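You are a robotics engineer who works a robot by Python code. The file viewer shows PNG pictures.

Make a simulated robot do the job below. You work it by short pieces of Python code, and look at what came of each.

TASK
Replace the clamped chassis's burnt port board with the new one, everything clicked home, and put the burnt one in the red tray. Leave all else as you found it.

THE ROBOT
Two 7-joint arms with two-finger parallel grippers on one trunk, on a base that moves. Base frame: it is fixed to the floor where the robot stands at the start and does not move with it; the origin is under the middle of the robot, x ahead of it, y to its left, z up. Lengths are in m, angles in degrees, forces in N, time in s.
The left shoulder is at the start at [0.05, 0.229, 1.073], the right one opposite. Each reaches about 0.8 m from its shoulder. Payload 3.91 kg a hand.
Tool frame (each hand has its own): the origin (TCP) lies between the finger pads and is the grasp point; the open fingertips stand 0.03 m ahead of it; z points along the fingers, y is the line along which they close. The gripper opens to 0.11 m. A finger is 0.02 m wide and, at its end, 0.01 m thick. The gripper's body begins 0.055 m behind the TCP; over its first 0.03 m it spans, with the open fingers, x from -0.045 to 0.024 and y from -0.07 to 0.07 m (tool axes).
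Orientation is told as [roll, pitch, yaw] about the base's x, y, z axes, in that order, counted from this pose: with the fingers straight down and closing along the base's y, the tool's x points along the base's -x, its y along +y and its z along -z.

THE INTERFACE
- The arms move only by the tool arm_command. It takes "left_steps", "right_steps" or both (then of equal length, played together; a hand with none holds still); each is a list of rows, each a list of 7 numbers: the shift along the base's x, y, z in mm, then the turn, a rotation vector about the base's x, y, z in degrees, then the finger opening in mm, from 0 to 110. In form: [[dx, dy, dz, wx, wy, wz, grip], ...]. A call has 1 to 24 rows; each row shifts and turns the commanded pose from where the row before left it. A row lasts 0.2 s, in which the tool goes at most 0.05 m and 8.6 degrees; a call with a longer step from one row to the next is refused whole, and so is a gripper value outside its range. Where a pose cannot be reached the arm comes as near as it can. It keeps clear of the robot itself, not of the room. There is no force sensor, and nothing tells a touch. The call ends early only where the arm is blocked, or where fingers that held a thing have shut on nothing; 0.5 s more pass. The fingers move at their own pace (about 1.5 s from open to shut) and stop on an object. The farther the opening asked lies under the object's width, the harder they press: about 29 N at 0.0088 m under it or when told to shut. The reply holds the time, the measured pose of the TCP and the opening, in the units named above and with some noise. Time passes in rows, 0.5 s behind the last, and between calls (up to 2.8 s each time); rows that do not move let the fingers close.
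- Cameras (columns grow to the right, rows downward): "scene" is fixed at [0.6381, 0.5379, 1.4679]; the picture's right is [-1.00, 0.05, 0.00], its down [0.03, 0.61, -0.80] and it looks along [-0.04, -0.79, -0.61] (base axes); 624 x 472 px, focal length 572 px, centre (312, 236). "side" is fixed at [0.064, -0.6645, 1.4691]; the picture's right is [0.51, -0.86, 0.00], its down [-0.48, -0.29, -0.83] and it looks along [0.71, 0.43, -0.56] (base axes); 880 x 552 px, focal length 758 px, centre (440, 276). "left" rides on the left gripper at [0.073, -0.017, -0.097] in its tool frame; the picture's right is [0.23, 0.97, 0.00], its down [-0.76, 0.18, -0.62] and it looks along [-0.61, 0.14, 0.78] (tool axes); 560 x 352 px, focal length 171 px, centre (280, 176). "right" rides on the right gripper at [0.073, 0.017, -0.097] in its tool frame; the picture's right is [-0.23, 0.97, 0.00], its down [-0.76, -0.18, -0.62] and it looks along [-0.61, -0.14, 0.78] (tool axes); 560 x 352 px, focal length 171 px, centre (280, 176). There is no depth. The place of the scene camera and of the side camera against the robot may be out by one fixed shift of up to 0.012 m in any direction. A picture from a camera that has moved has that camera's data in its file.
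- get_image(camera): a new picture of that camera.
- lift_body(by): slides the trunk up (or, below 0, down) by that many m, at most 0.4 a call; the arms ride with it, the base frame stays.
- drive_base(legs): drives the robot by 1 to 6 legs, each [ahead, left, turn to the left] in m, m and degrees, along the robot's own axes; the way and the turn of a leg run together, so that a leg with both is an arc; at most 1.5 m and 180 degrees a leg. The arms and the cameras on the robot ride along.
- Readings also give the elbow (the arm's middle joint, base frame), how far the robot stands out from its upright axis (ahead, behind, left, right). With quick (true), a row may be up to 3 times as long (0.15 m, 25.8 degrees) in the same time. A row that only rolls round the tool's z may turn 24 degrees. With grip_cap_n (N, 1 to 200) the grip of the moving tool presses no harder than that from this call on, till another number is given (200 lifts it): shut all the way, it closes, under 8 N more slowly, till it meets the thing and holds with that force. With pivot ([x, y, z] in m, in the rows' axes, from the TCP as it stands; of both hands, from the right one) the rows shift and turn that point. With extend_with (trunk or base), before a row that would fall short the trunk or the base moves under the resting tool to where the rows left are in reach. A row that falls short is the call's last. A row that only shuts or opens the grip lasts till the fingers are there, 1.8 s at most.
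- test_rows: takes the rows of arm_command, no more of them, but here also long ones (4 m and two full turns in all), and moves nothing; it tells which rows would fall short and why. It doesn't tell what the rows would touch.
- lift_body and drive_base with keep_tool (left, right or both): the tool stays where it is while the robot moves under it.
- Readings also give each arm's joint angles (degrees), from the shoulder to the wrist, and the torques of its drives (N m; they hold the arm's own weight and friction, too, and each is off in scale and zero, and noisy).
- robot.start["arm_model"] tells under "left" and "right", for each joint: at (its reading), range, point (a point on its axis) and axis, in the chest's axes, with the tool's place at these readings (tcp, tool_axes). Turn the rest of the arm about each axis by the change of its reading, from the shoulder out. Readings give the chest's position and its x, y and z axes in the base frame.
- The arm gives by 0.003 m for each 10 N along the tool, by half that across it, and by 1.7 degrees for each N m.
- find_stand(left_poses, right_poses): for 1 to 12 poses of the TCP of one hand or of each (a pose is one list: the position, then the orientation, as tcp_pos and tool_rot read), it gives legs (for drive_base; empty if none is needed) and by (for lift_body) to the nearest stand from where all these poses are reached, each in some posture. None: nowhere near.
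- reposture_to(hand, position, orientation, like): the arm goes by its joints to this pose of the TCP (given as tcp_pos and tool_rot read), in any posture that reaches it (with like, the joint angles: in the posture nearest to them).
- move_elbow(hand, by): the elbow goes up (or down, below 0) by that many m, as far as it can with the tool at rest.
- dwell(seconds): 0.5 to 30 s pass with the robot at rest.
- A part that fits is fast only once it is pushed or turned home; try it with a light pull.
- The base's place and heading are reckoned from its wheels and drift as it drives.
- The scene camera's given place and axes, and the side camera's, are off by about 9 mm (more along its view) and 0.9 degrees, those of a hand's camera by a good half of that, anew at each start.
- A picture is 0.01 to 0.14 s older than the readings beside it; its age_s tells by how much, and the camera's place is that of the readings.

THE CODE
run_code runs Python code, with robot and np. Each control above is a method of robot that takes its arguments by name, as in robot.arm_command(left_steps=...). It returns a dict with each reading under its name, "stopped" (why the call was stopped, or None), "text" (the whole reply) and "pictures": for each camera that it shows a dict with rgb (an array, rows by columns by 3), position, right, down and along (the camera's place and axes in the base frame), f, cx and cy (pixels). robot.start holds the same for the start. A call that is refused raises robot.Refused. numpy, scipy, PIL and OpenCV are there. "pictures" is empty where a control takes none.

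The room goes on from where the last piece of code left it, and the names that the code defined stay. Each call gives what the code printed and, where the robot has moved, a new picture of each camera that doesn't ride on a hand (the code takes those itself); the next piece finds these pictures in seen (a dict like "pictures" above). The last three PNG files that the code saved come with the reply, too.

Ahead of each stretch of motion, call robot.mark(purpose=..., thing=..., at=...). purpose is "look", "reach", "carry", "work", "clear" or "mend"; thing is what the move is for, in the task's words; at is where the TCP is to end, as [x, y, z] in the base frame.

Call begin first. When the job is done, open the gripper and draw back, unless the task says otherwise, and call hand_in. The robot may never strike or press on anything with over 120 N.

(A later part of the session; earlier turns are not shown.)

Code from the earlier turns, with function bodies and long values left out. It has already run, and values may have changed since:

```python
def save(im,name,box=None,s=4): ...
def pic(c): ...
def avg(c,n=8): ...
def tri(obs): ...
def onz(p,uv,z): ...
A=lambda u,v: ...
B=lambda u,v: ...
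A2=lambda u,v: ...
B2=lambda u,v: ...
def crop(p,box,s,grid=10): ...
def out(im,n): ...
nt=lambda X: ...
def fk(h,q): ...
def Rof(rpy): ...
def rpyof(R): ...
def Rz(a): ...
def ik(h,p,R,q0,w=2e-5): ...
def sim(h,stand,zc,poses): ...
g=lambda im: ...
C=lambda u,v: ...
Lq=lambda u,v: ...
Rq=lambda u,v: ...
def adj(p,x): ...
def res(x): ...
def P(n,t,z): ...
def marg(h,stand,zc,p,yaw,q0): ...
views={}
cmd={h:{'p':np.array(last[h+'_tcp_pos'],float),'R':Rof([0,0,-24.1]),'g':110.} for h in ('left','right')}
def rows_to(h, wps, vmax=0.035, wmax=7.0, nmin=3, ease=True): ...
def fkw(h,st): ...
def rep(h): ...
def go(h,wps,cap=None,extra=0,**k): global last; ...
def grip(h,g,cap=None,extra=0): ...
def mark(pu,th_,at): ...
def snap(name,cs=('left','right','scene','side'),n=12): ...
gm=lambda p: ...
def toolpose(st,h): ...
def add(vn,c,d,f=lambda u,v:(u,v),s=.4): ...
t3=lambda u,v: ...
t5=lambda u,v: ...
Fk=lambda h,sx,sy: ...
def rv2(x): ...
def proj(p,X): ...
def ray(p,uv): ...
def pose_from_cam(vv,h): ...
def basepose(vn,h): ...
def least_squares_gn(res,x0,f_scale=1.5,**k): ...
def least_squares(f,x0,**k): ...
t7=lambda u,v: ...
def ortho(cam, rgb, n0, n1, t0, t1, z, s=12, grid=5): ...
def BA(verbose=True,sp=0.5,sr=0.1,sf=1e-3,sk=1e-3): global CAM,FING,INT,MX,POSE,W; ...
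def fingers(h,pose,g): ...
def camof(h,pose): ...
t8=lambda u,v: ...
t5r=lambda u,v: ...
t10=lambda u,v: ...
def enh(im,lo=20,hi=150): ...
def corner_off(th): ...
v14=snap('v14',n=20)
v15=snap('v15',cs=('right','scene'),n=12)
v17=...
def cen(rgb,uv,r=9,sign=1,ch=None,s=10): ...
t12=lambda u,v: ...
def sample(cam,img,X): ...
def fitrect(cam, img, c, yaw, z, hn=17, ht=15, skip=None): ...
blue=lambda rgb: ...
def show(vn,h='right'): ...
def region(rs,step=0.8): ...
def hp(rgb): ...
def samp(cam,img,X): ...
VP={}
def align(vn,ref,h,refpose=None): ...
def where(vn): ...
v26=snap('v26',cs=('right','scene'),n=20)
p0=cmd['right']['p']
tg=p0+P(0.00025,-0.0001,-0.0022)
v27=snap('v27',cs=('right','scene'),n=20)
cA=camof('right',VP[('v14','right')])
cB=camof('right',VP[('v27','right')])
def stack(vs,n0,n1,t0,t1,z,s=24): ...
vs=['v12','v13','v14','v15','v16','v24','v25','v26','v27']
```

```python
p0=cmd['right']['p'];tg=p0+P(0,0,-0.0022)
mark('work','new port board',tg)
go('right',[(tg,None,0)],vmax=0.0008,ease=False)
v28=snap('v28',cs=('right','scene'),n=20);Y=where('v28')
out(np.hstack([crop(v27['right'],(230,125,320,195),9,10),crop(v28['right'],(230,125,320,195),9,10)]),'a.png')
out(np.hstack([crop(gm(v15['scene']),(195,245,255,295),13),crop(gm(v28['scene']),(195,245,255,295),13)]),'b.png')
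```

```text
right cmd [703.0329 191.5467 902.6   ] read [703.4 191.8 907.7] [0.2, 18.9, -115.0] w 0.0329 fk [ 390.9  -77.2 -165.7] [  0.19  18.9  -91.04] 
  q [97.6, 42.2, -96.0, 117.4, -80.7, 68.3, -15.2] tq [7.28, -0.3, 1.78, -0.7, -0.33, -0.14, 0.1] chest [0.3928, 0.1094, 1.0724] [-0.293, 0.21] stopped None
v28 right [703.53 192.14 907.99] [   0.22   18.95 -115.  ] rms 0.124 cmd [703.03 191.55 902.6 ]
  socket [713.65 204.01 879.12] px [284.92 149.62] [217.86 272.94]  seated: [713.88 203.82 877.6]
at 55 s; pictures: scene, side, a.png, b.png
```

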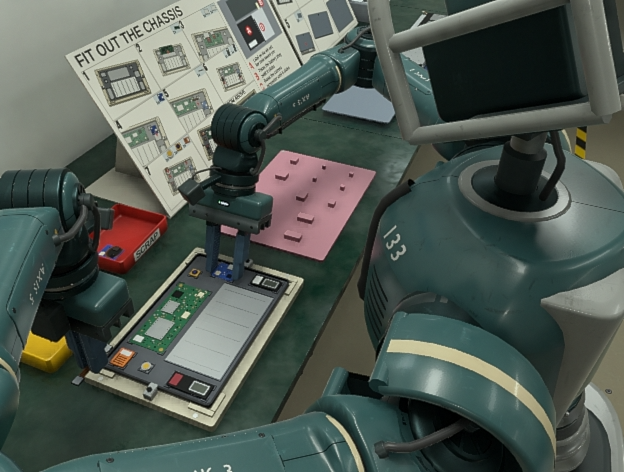

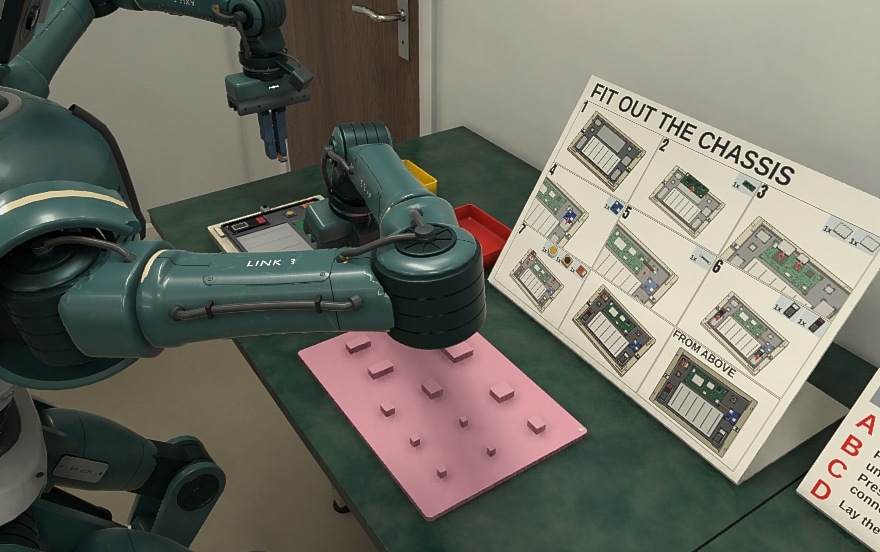

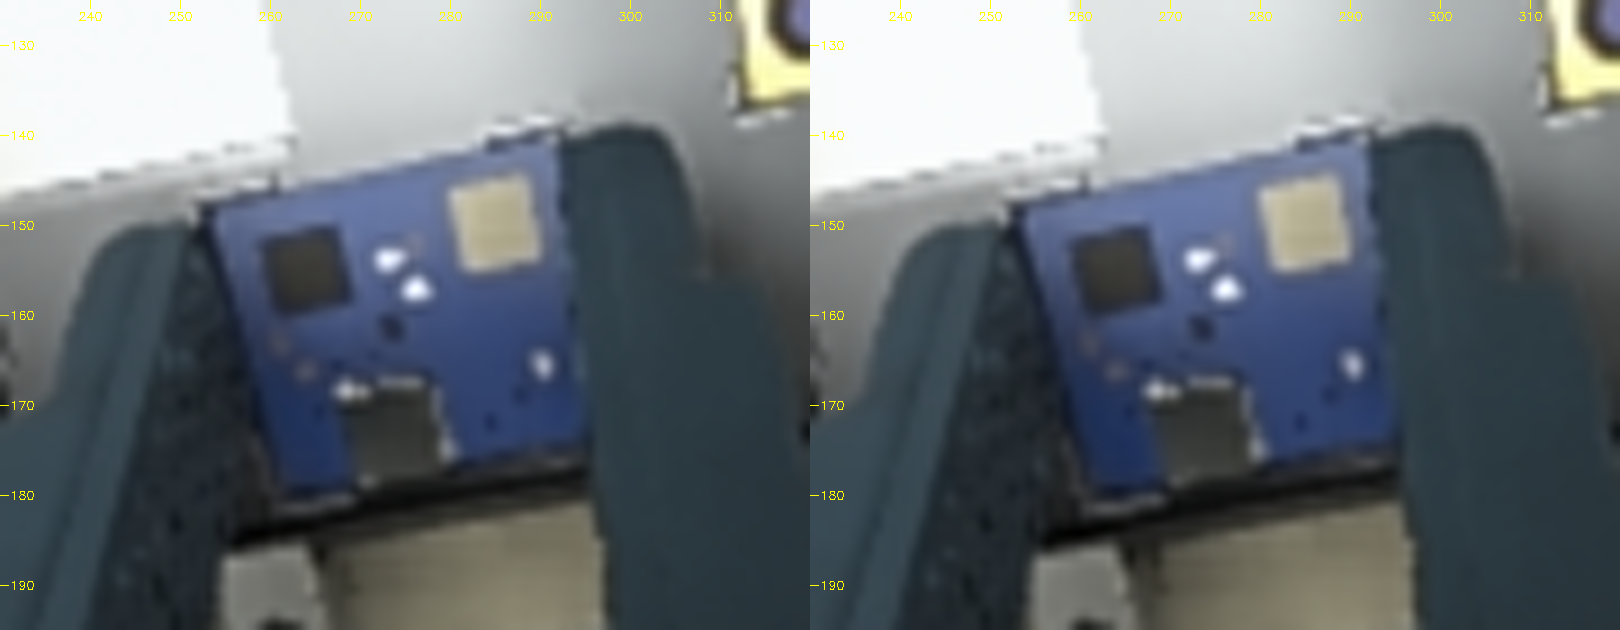

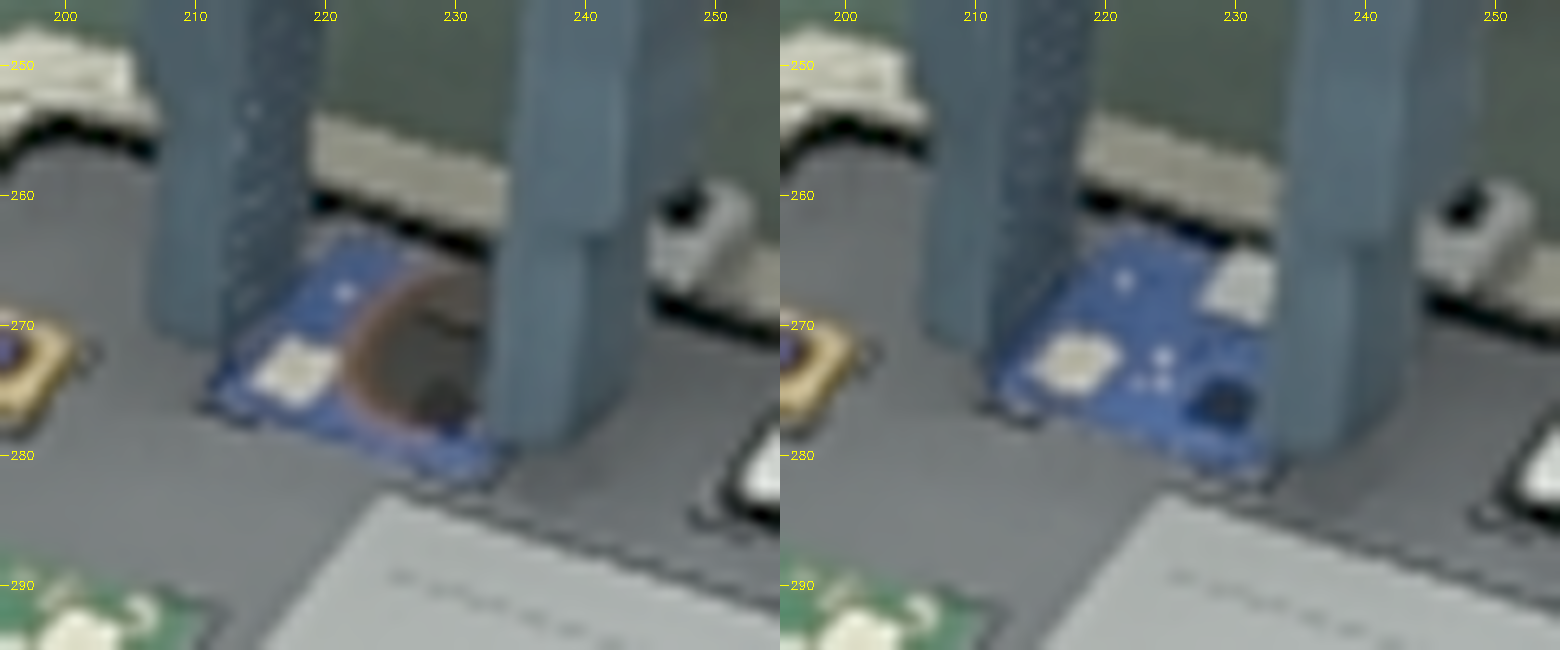

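```python
tg=cmd['right']['p']+P(0,0,0.0052)
mark('work','new port board',tg)
rows,new=rows_to('right',[(tg,None,0)],vmax=0.002,ease=False);rows+=[[0,0,0,0,0,0,0]]+[[0,0,0,0,0,0,38]]
last=robot.arm_command(right_steps=rows);new['g']=38;cmd['right']=new;rep('right')
v29=snap('v29',cs=('right','scene'),n=20);Y=where('v29')
out(np.hstack([crop(v28['right'],(230,125,320,195),9,10),crop(v29['right'],(230,125,320,195),9,10)]),'a.png')
out(np.hstack([crop(gm(v14['scene']),(195,245,255,295),13),crop(gm(v29['scene']),(195,245,255,295),13)]),'b.png')
```

```text
right cmd [703.0329 191.5467 907.8   ] read [703.7 191.3 907.2] [-0.4, 19.0, -115.1] w 0.0384 fk [ 391.2  -78.4 -165.2] [ -0.27  18.82 -91.28] 
  q [97.5, 42.3, -95.8, 117.1, -80.2, 68.7, -15.5] tq [12.08, -0.18, 5.61, -0.82, 0.19, -0.33, 0.01] chest [0.3937, 0.1095, 1.0736] [-0.293, 0.21] stopped None
v29 right [703.97 191.   908.06] [  -0.35   18.92 -115.19] rms 0.14 cmd [703.03 191.55 907.8 ]
  socket [713.78 203.74 878.87] px [284.65 148.63] [217.87 272.94]  seated: [713.88 203.82 877.6]
at 57 s; pictures: scene, side, a.png, b.png
```

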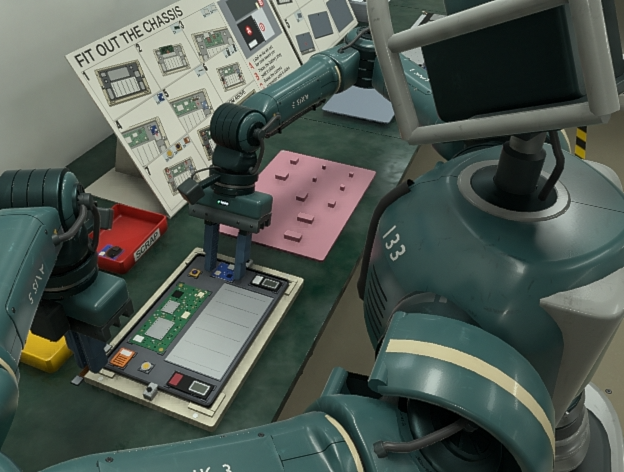

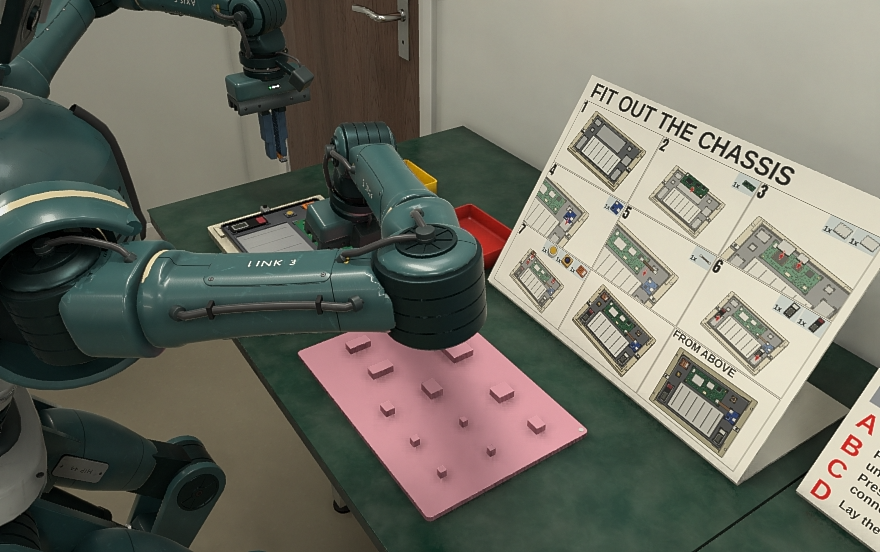

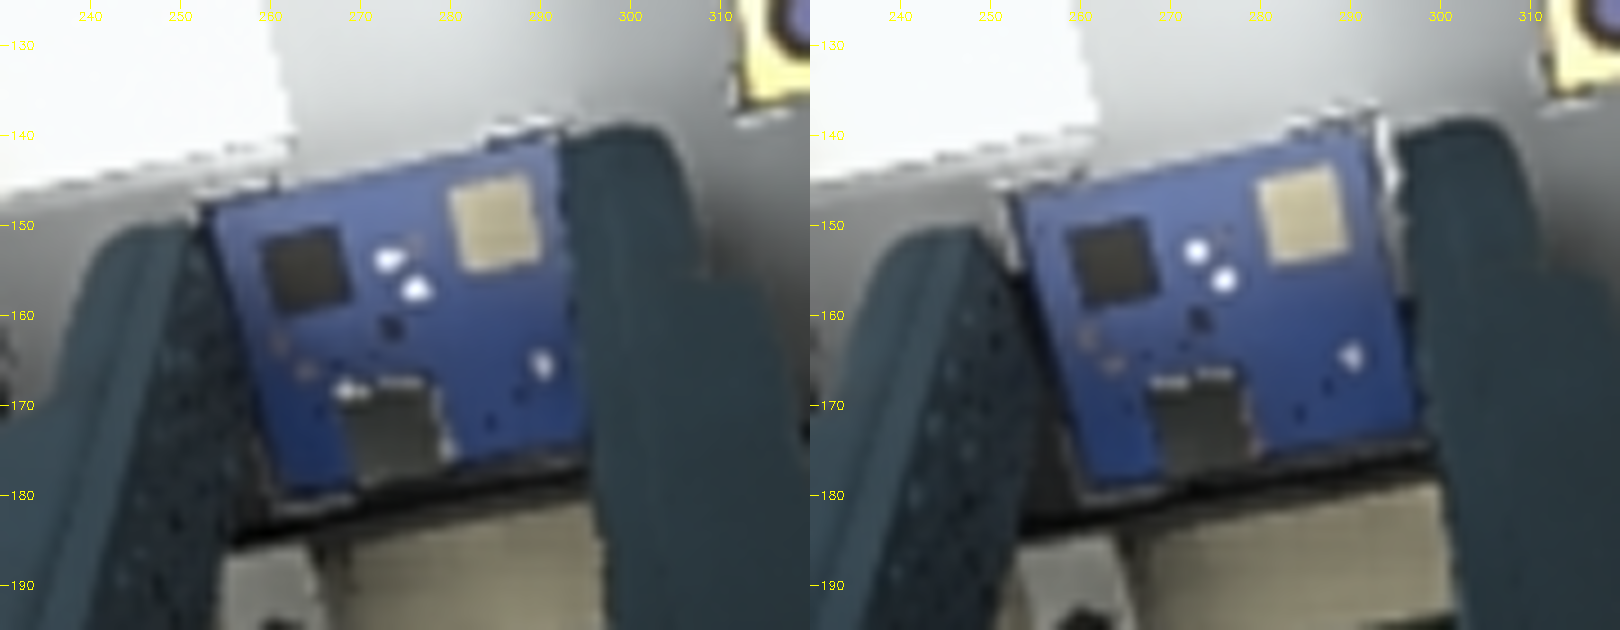

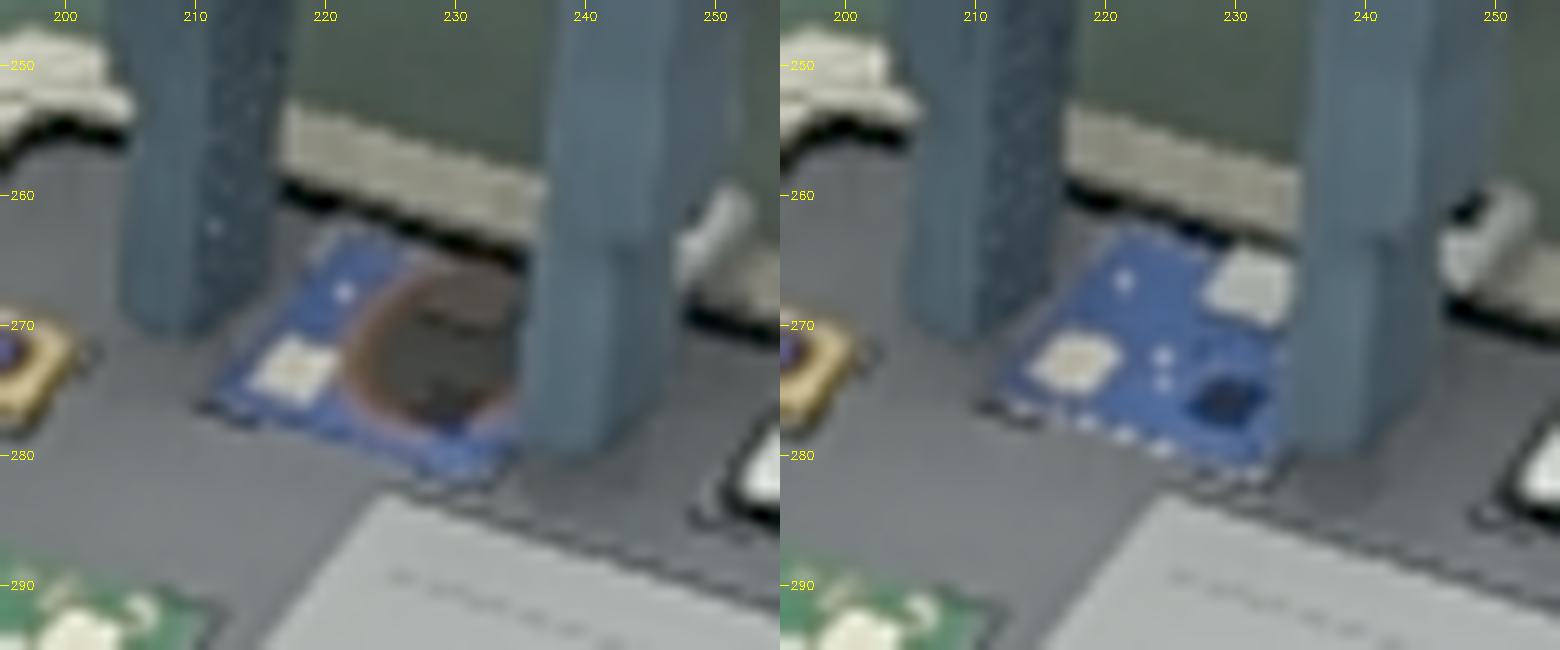

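```python
up=P(0.7031,0.1945,0.9150);tg=P(0.7031,0.1945,0.9050)
mark('work','new port board',tg)
r1,n1=rows_to('right',[(P(0.7031,0.1918,0.9115),None,38),(up,None,38)],vmax=0.004,ease=False);cmd['right']=n1
r2,n2=rows_to('right',[(tg,None,12)],vmax=0.0015,ease=False)
last=robot.arm_command(right_steps=r1+[[0,0,0,0,0,0,38],[0,0,0,0,0,0,12]]+r2);cmd['right']=n2;rep('right')
v30=snap('v30',cs=('right','scene'),n=20);align('v30','v15','right')
out(np.hstack([crop(v29['right'],(230,125,320,195),9,10),crop(v30['right'],(230,125,320,195),9,10)]),'a.png')
out(np.hstack([crop(gm(v14['scene']),(195,245,255,295),13),crop(gm(v30['scene']),(195,245,255,295),13)]),'b.png')
```

```text
right cmd [703.1 194.5 905. ] read [705.1 194.7 908.4] [0.0, 19.1, -115.2] w 0.0118 fk [ 392.3  -74.9 -164.7] [ -0.08  18.95 -91.18] 
  q [97.4, 41.7, -95.6, 116.8, -80.4, 68.6, -15.2] tq [8.1, -0.77, 2.94, -0.97, -0.23, -0.3, -0.05] chest [0.3932, 0.1097, 1.0738] [-0.293, 0.21] stopped None
v30 right [704.51 194.12 908.88] [  -0.04   19.04 -115.11] rms 0.135 cmd [703.1 194.5 905. ]
at 60 s; pictures: scene, side, a.png, b.png
```

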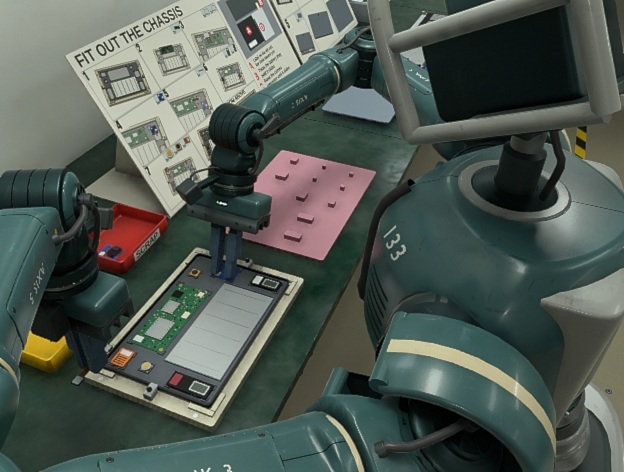

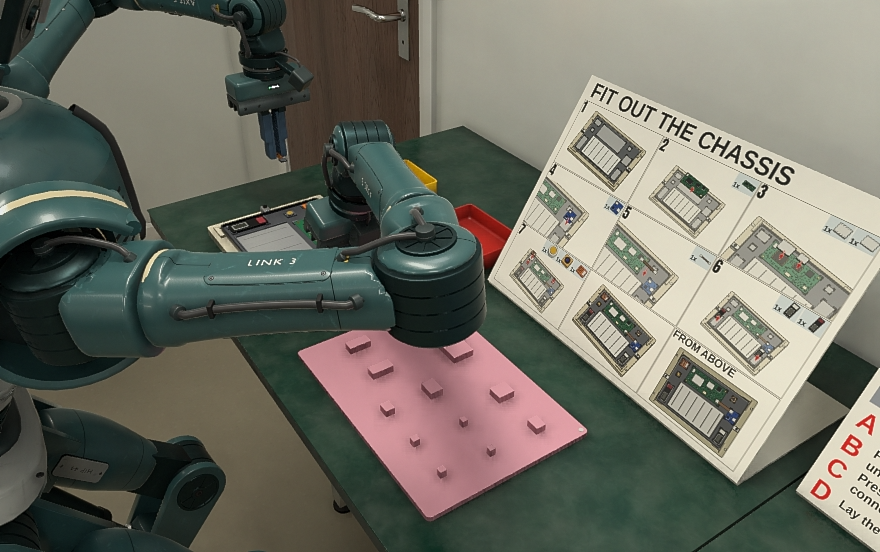

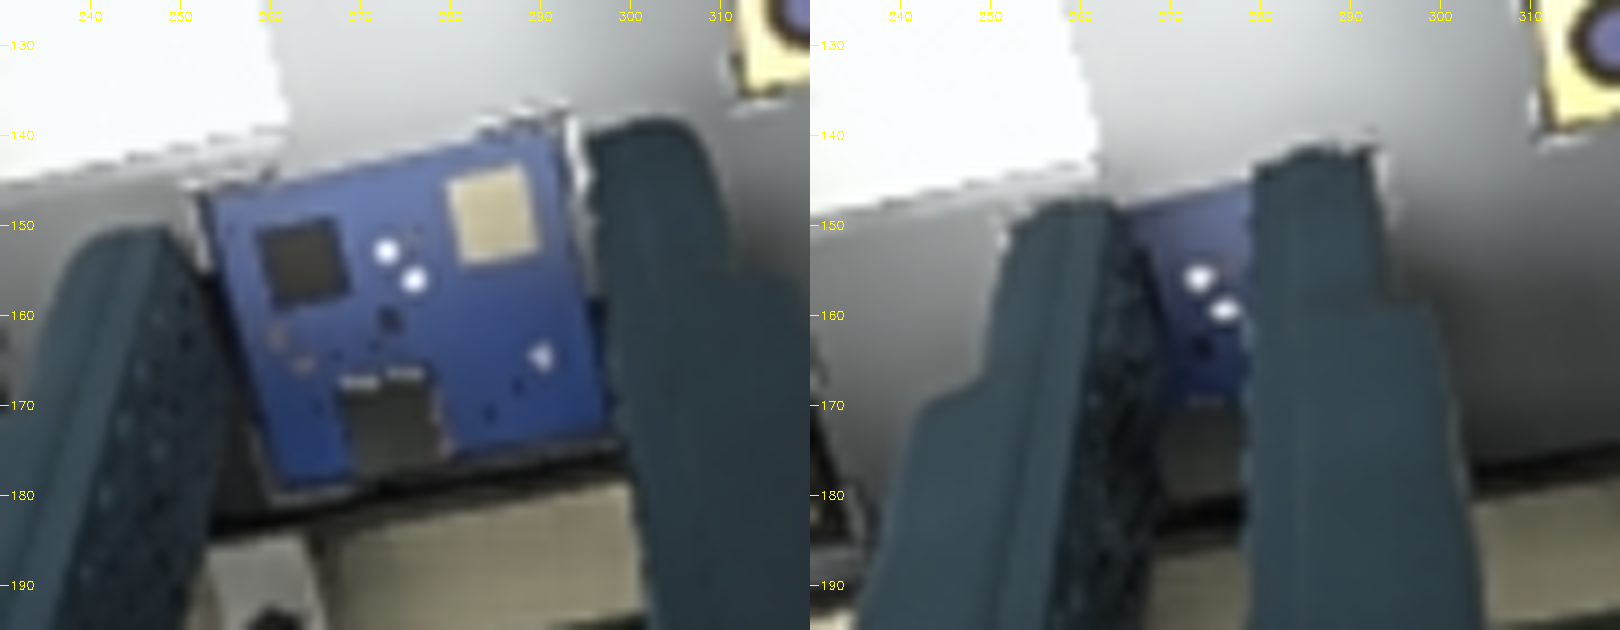

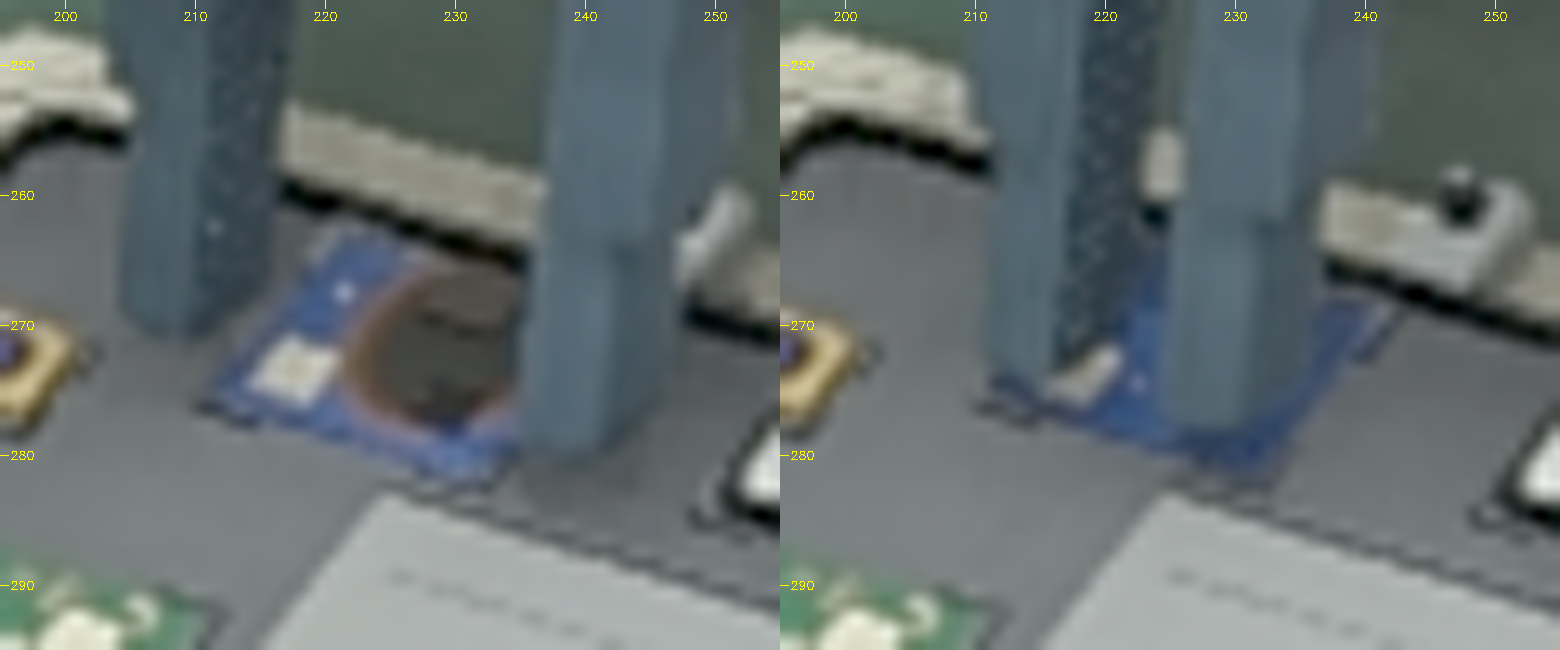

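```python
up=P(0.7030,0.1925,0.9125)
mark('work','new port board (light pull check)',P(0.7038,0.1905,0.9072))
r1,n1=rows_to('right',[(P(0.7031,0.1945,0.9105),None,12),(up,None,12)],vmax=0.003,ease=False)
last=robot.arm_command(right_steps=r1+[[0,0,0,0,0,0,41]]);n1['g']=41;cmd['right']=n1;rep('right')
v31=snap('v31',cs=('right','scene'),n=20)
def where2(vn):
    ps_=align(vn,'v15','right');c=camof('right',ps_);uv2,_=cen(views[vn]['right']['rgb'],proj(c,P(.7139,.2038,.878)),r=10)
    uv,_=cen(views[vn]['scene']['rgb'],(217.8,273.3));Y=tri([(CAM['scene'],uv),(c,uv2)])[0]
    print('  socket',(nt(Y)*1000).round(2),'px',np.round(uv2,2),np.round(uv,2),' seated: [713.88 203.82 877.6]');return Y
where2('v31')
out(np.hstack([crop(v29['right'],(230,125,320,195),9,10),crop(v31['right'],(230,125,320,195),9,10)]),'a.png')
out(np.hstack([crop(gm(v14['scene']),(195,245,255,295),13),crop(gm(v31['scene']),(195,245,255,295),13)]),'b.png')
```

```text
right cmd [703.  192.5 912.5] read [703.1 192.1 912.9] [-0.3, 18.8, -115.2] w 0.0411 fk [ 391.2  -76.8 -160.3] [ -0.33  18.82 -91.21] 
  q [97.8, 42.0, -95.2, 116.9, -79.6, 69.3, -15.4] tq [11.14, -0.26, 5.39, -0.78, 0.07, -0.42, 0.0] chest [0.3937, 0.1095, 1.0737] [-0.293, 0.21] stopped None
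v31 right [704.07 192.38 913.08] [  -0.32   18.79 -115.17] rms 0.229 cmd [703.  192.5 912.5]
  socket [713.9  203.76 877.69] px [285.23 148.86] [217.76 273.54]  seated: [713.88 203.82 877.6]
at 61 s; pictures: scene, side, a.png, b.png
```

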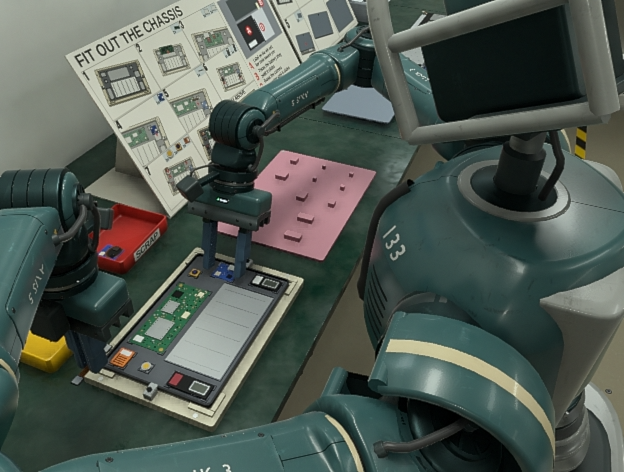

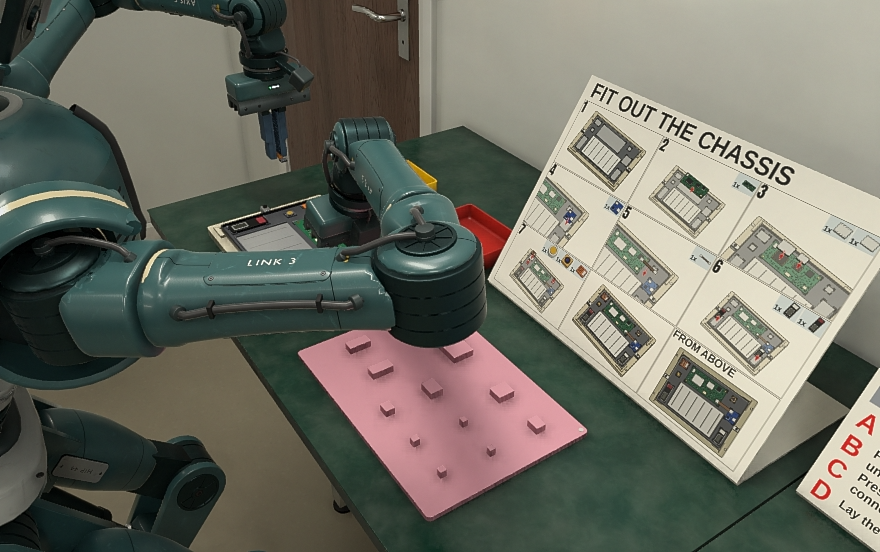

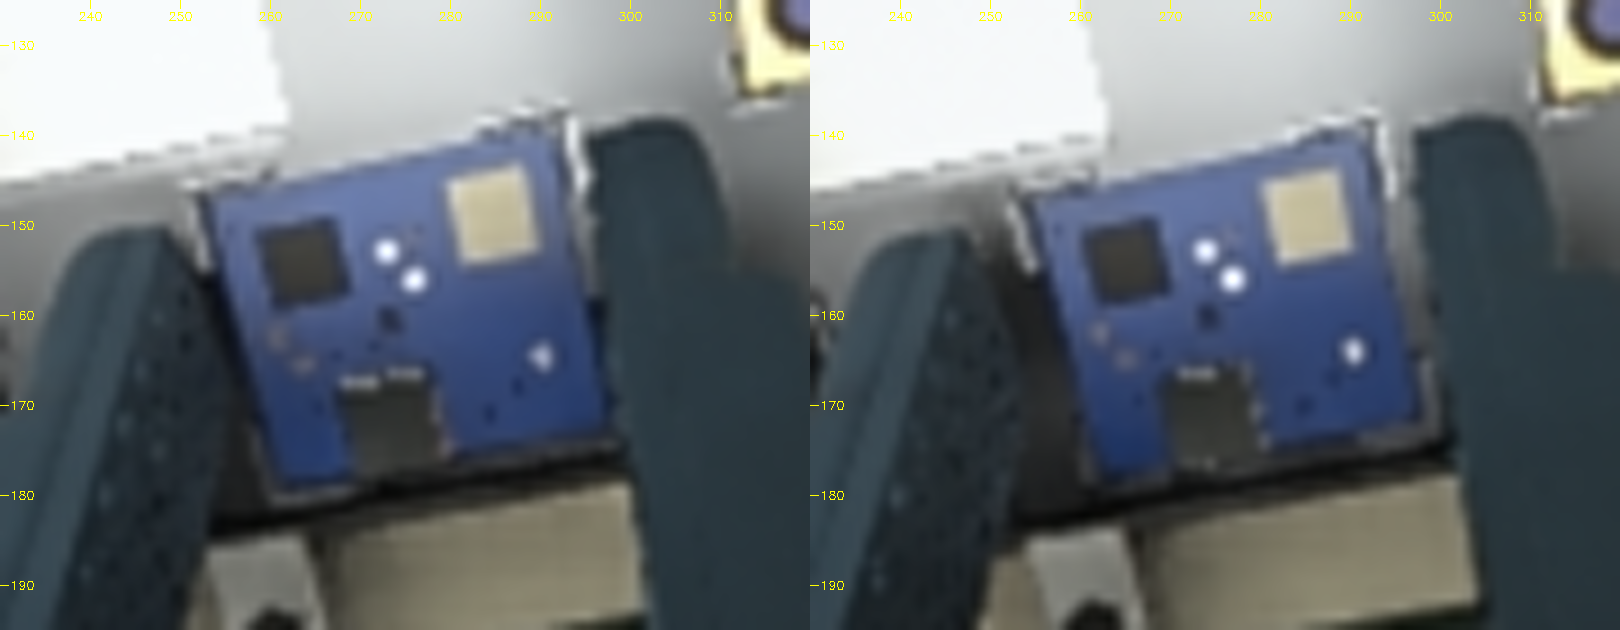

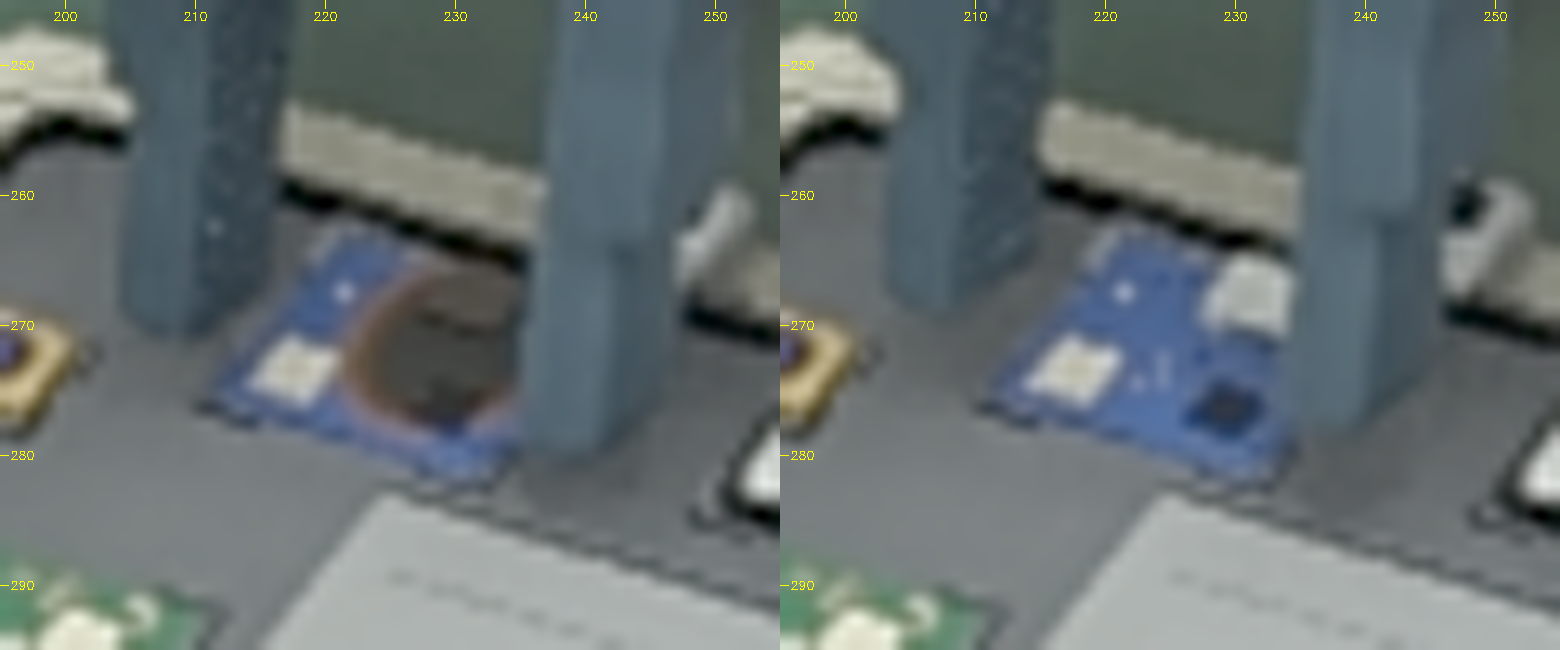

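```python
tg=P(0.7031,0.1906,0.9063)
rows,new=rows_to('right',[(tg,None,41)],vmax=0.0025)
last=robot.arm_command(right_steps=rows+[[0,0,0,0,0,0,41]]+[[0,0,0,0,0,0,0]]*2,grip_cap_n=20);new['g']=0;cmd['right']=new;rep('right')
v32=snap('v32',cs=('right','scene'),n=20);where2('v32')
if 0.032<last['right_gripper_width']<0.0345:
    go('right',[(tg+[0,0,0.0016],None,0)],vmax=0.0006,ease=False)
    v33=snap('v33',cs=('right','scene'),n=20);where2('v33')
    out(np.hstack([crop(gm(v32['scene']),(195,245,255,295),13),crop(gm(v33['scene']),(195,245,255,295),13)]),'b.png')
```

```text
right cmd [703.1 190.6 906.3] read [703.7 189.8 906.8] [0.0, 19.0, -115.0] w 0.033 fk [ 390.9  -79.5 -166.1] [  0.05  18.83 -90.92] 
  q [97.1, 42.6, -95.5, 117.4, -80.7, 68.8, -15.7] tq [11.34, -0.32, 5.06, -0.21, 0.19, -0.4, 0.01] chest [0.3937, 0.1095, 1.0737] [-0.293, 0.21] stopped None
v32 right [703.7  189.98 907.16] [  -0.01   18.93 -114.87] rms 0.074 cmd [703.1 190.6 906.3]
  socket [713.69 203.87 877.6 ] px [284.43 147.3 ] [217.91 273.65]  seated: [713.88 203.82 877.6]
right cmd [703.1 190.6 907.9] read [703.1 190.7 907.5] [0.0, 19.0, -115.0] w 0.033 fk [ 390.4  -78.9 -165. ] [ -0.01  18.85 -90.83] 
  q [97.2, 42.5, -95.4, 117.4, -80.5, 68.9, -15.7] tq [10.93, 0.12, 5.39, -1.0, 0.08, -0.56, -0.05] chest [0.3936, 0.1095, 1.0737] [-0.293, 0.21] stopped None
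v33 right [703.5  190.3  908.48] [  -0.05   18.91 -114.86] rms 0.117 cmd [703.1 190.6 907.9]
  socket [713.4  204.13 879.06] px [284.45 147.29] [218.   273.06]  seated: [713.88 203.82 877.6]
at 65 s; pictures: scene, side, b.png
```

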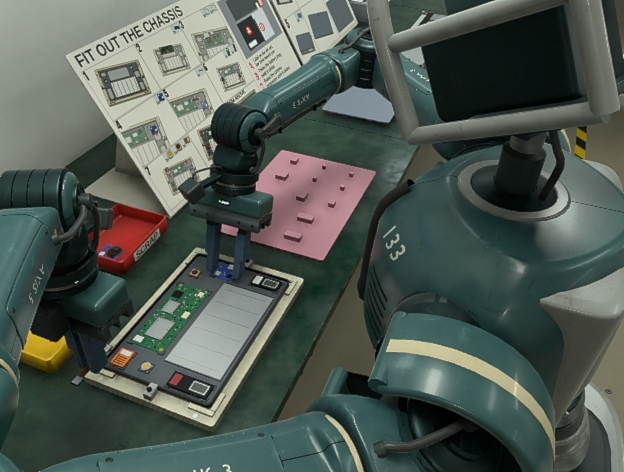

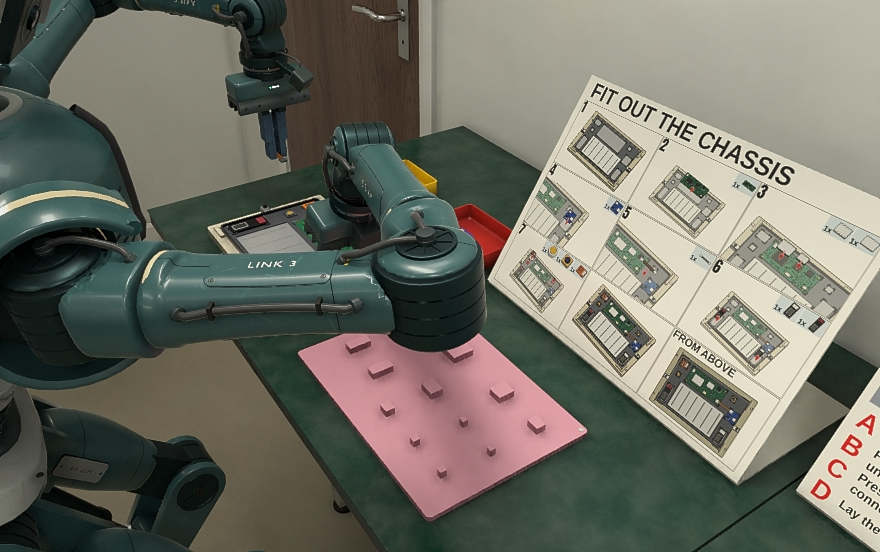

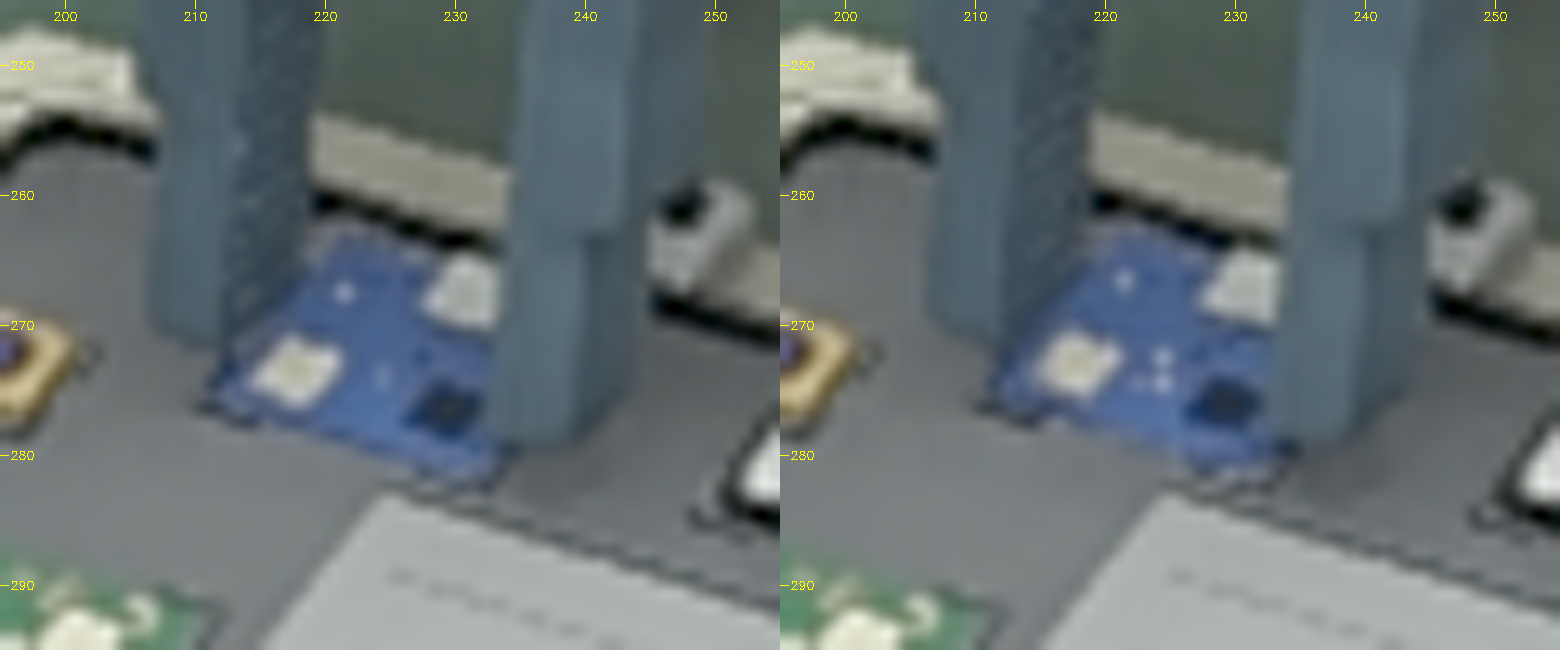

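```python
p0=cmd['right']['p'];ctr=P(0.7032,0.1900,0.9082)
mark('mend','new port board',P(0.7038,0.1900,0.9072))
r1,n1=rows_to('right',[(P(0.7032,0.1903,0.920),None,0)],vmax=0.005);cmd['right']=n1
r2,n2=rows_to('right',[(ctr,None,0)],vmax=0.003)
last=robot.arm_command(right_steps=r1+[[0,0,0,0,0,0,0]]+r2);cmd['right']=n2;rep('right')
v34=snap('v34',cs=('right','scene'),n=20);where2('v34')
out(np.hstack([crop(v33['right'],(230,125,320,195),9,10),crop(v34['right'],(230,125,320,195),9,10)]),'a.png')
for vn in ('v7','v9','v10','v11','v12','v13','v14','v15','v31','v32'):
    a=views[vn]['scene']['rgb'][270:278,213:222,0].astype(float);print(vn,(a/a[3,4]*10).round().astype(int)[1:7,1:8].tolist())
```

```text
right cmd [703.2 190.  908.2] read [703.2 190.6 907.4] [0.0, 19.0, -115.0] w 0.033 fk [ 390.8  -78.9 -164.9] [  0.03  18.92 -90.97] 
  q [97.9, 42.5, -96.2, 117.4, -80.2, 68.3, -15.7] tq [10.79, -0.89, 5.16, -1.2, 0.12, -0.49, -0.04] chest [0.3937, 0.1095, 1.0736] [-0.293, 0.21] stopped None
v34 right [703.39 190.21 908.33] [  -0.03   18.93 -114.9 ] rms 0.108 cmd [703.2 190.  908.2]
  socket [713.3  204.04 878.94] px [284.45 147.29] [218.11 273.09]  seated: [713.88 203.82 877.6]
v7 [[4, 4, 6, 9, 6, 4, 4], [3, 6, 10, 10, 10, 10, 9], [5, 9, 10, 10, 10, 10, 8], [7, 9, 10, 10, 10, 9, 5], [4, 4, 6, 7, 9, 5, 3], [3, 2, 3, 3, 4, 3, 3]]
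v9 [[4, 3, 6, 9, 6, 5, 5], [3, 6, 10, 10, 10, 11, 9], [4, 9, 10, 10, 10, 11, 8], [7, 9, 10, 10, 10, 9, 5], [3, 4, 6, 7, 9, 5, 4], [4, 3, 3, 3, 4, 3, 3]]
v10 [[3, 3, 6, 8, 6, 5, 5], [2, 6, 10, 10, 10, 11, 9], [4, 9, 10, 10, 11, 11, 8], [6, 9, 10, 10, 11, 9, 5], [3, 4, 6, 7, 9, 5, 4], [3, 3, 3, 3, 4, 3, 3]]
v11 [[3, 3, 6, 9, 6, 4, 4], [3, 6, 10, 10, 10, 11, 9], [4, 9, 10, 10, 10, 11, 8], [6, 9, 10, 10, 10, 9, 5], [3, 4, 6, 7, 9, 5, 4], [3, 2, 3, 3, 4, 3, 3]]
v12 [[3, 3, 6, 9, 6, 5, 4], [3, 6, 10, 10, 10, 11, 9], [4, 9, 10, 10, 10, 11, 8], [6, 9, 10, 10, 11, 9, 5], [3, 4, 6, 7, 9, 5, 4], [3, 3, 3, 3, 4, 3, 3]]
v13 [[6, 3, 5, 8, 6, 4, 4], [4, 6, 10, 9, 10, 10, 8], [5, 9, 10, 10, 10, 10, 7], [8, 10, 10, 10, 11, 8, 4], [4, 5, 6, 8, 9, 5, 3], [4, 3, 3, 4, 4, 2, 3]]
v14 [[3, 3, 6, 9, 6, 5, 5], [3, 6, 10, 10, 10, 11, 10], [4, 9, 10, 10, 11, 11, 8], [6, 9, 10, 10, 11, 9, 5], [3, 4, 6, 8, 9, 5, 4], [3, 3, 3, 4, 4, 3, 3]]
v15 [[3, 3, 6, 9, 6, 4, 4], [2, 5, 9, 10, 10, 11, 10], [4, 10, 11, 10, 10, 11, 9], [7, 10, 11, 11, 11, 10, 6], [3, 4, 7, 10, 9, 6, 4], [3, 2, 3, 4, 4, 3, 3]]
v31 [[3, 3, 6, 9, 6, 5, 4], [3, 6, 10, 10, 10, 11, 10], [5, 9, 11, 10, 10, 11, 8], [8, 9, 11, 10, 11, 9, 4], [4, 4, 6, 7, 9, 5, 3], [3, 3, 3, 3, 4, 3, 3]]
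v32 [[3, 3, 6, 9, 6, 4, 4], [2, 5, 9, 10, 10, 11, 10], [4, 10, 11, 10, 10, 11, 9], [6, 10, 11, 11, 11, 10, 5], [3, 4, 7, 10, 9, 5, 3], [3, 3, 3, 4, 4, 3, 3]]
at 67 s; pictures: scene, side, a.png
```

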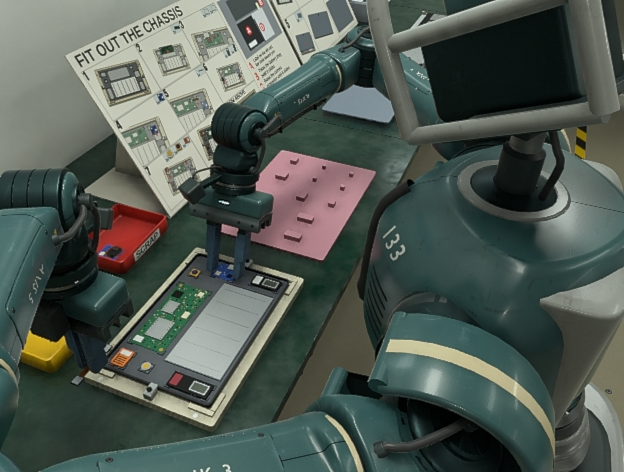

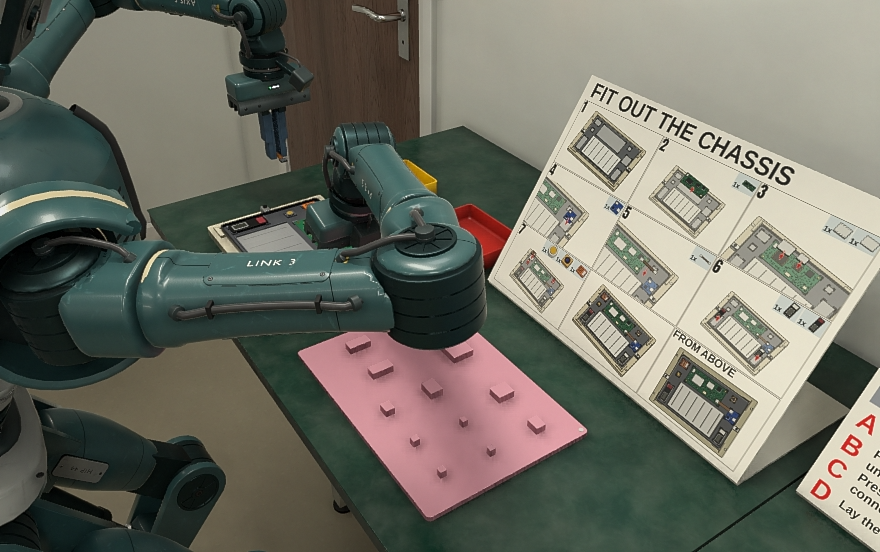

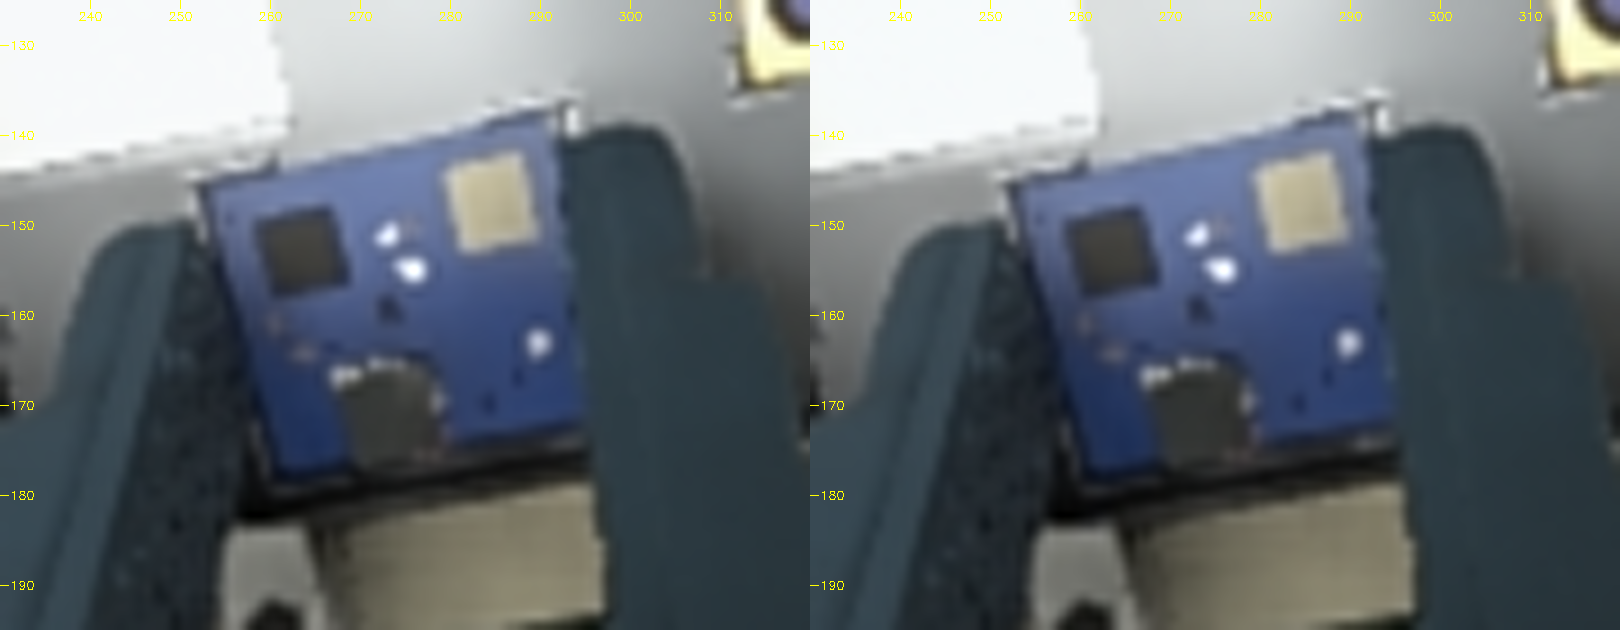

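```python
mark('work','new port board',P(0.7038,0.1900,0.9072))
for i,z in enumerate((0.9050,0.9025,0.9003)):
    wp=[(P(0.7036,0.1899,0.9082),None,0)] if i==0 else []
    go('right',wp+[(P(0.7036,0.1899,z),None,0)],vmax=0.0008,ease=False)
    vn='v35_%d'%i;vv=snap(vn,cs=('right','scene'),n=20);Y=where2(vn)
    if Y[2]<0.8780:break
out(np.hstack([crop(v34['right'],(230,125,320,195),9,10),crop(vv['right'],(230,125,320,195),9,10)]),'a.png')
out(np.hstack([crop(gm(v31['scene']),(195,245,255,295),13),crop(gm(vv['scene']),(195,245,255,295),13)]),'b.png')
```

```text
right cmd [703.6 189.9 905. ] read [703.7 190.8 907.2] [0.1, 18.9, -114.8] w 0.033 fk [ 391.4  -79.2 -165.5] [  0.1   18.9  -90.85] 
  q [97.8, 42.5, -96.2, 117.3, -80.3, 68.3, -15.9] tq [8.51, -0.81, 3.53, -1.17, -0.08, -0.26, -0.08] chest [0.3934, 0.1096, 1.0737] [-0.293, 0.21] stopped None
v35_0 right [703.99 190.39 908.1 ] [   0.03   18.92 -114.83] rms 0.091 cmd [703.6 189.9 905. ]
  socket [713.9  204.23 878.73] px [284.4  147.33] [217.68 273.18]  seated: [713.88 203.82 877.6]
right cmd [703.6 189.9 902.5] read [703.7 190.7 907.1] [0.0, 19.1, -115.0] w 0.033 fk [ 391.4  -79.1 -165.8] [ -0.14  19.14 -90.95] 
  q [97.6, 42.6, -96.1, 117.2, -80.1, 68.2, -16.1] tq [7.9, -0.12, 2.39, -1.15, -0.41, 0.29, -0.13] chest [0.3932, 0.1099, 1.0737] [-0.293, 0.21] stopped None
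v35_1 right [704.02 190.28 908.07] [  -0.05   19.12 -114.87] rms 0.102 cmd [703.6 189.9 902.5]
  socket [713.91 204.23 878.73] px [284.42 147.33] [217.67 273.18]  seated: [713.88 203.82 877.6]
right cmd [703.6 189.9 900.3] read [704.8 190.7 908.3] [-0.1, 19.2, -115.1] w 0.033 fk [ 391.4  -79.2 -166.3] [ -0.31  19.17 -91.01] 
  q [97.5, 42.6, -96.1, 117.1, -80.0, 68.2, -16.2] tq [6.41, -0.11, 1.16, -0.82, -0.6, 0.42, -0.13] chest [0.3925, 0.1092, 1.0725] [-0.293, 0.21] stopped None
v35_2 right [704.15 190.3  908.03] [  -0.13   19.19 -114.9 ] rms 0.119 cmd [703.6 189.9 900.3]
  socket [714.03 204.31 878.76] px [284.41 147.33] [217.55 273.18]  seated: [713.88 203.82 877.6]
at 70 s; pictures: scene, side, a.png, b.png
```

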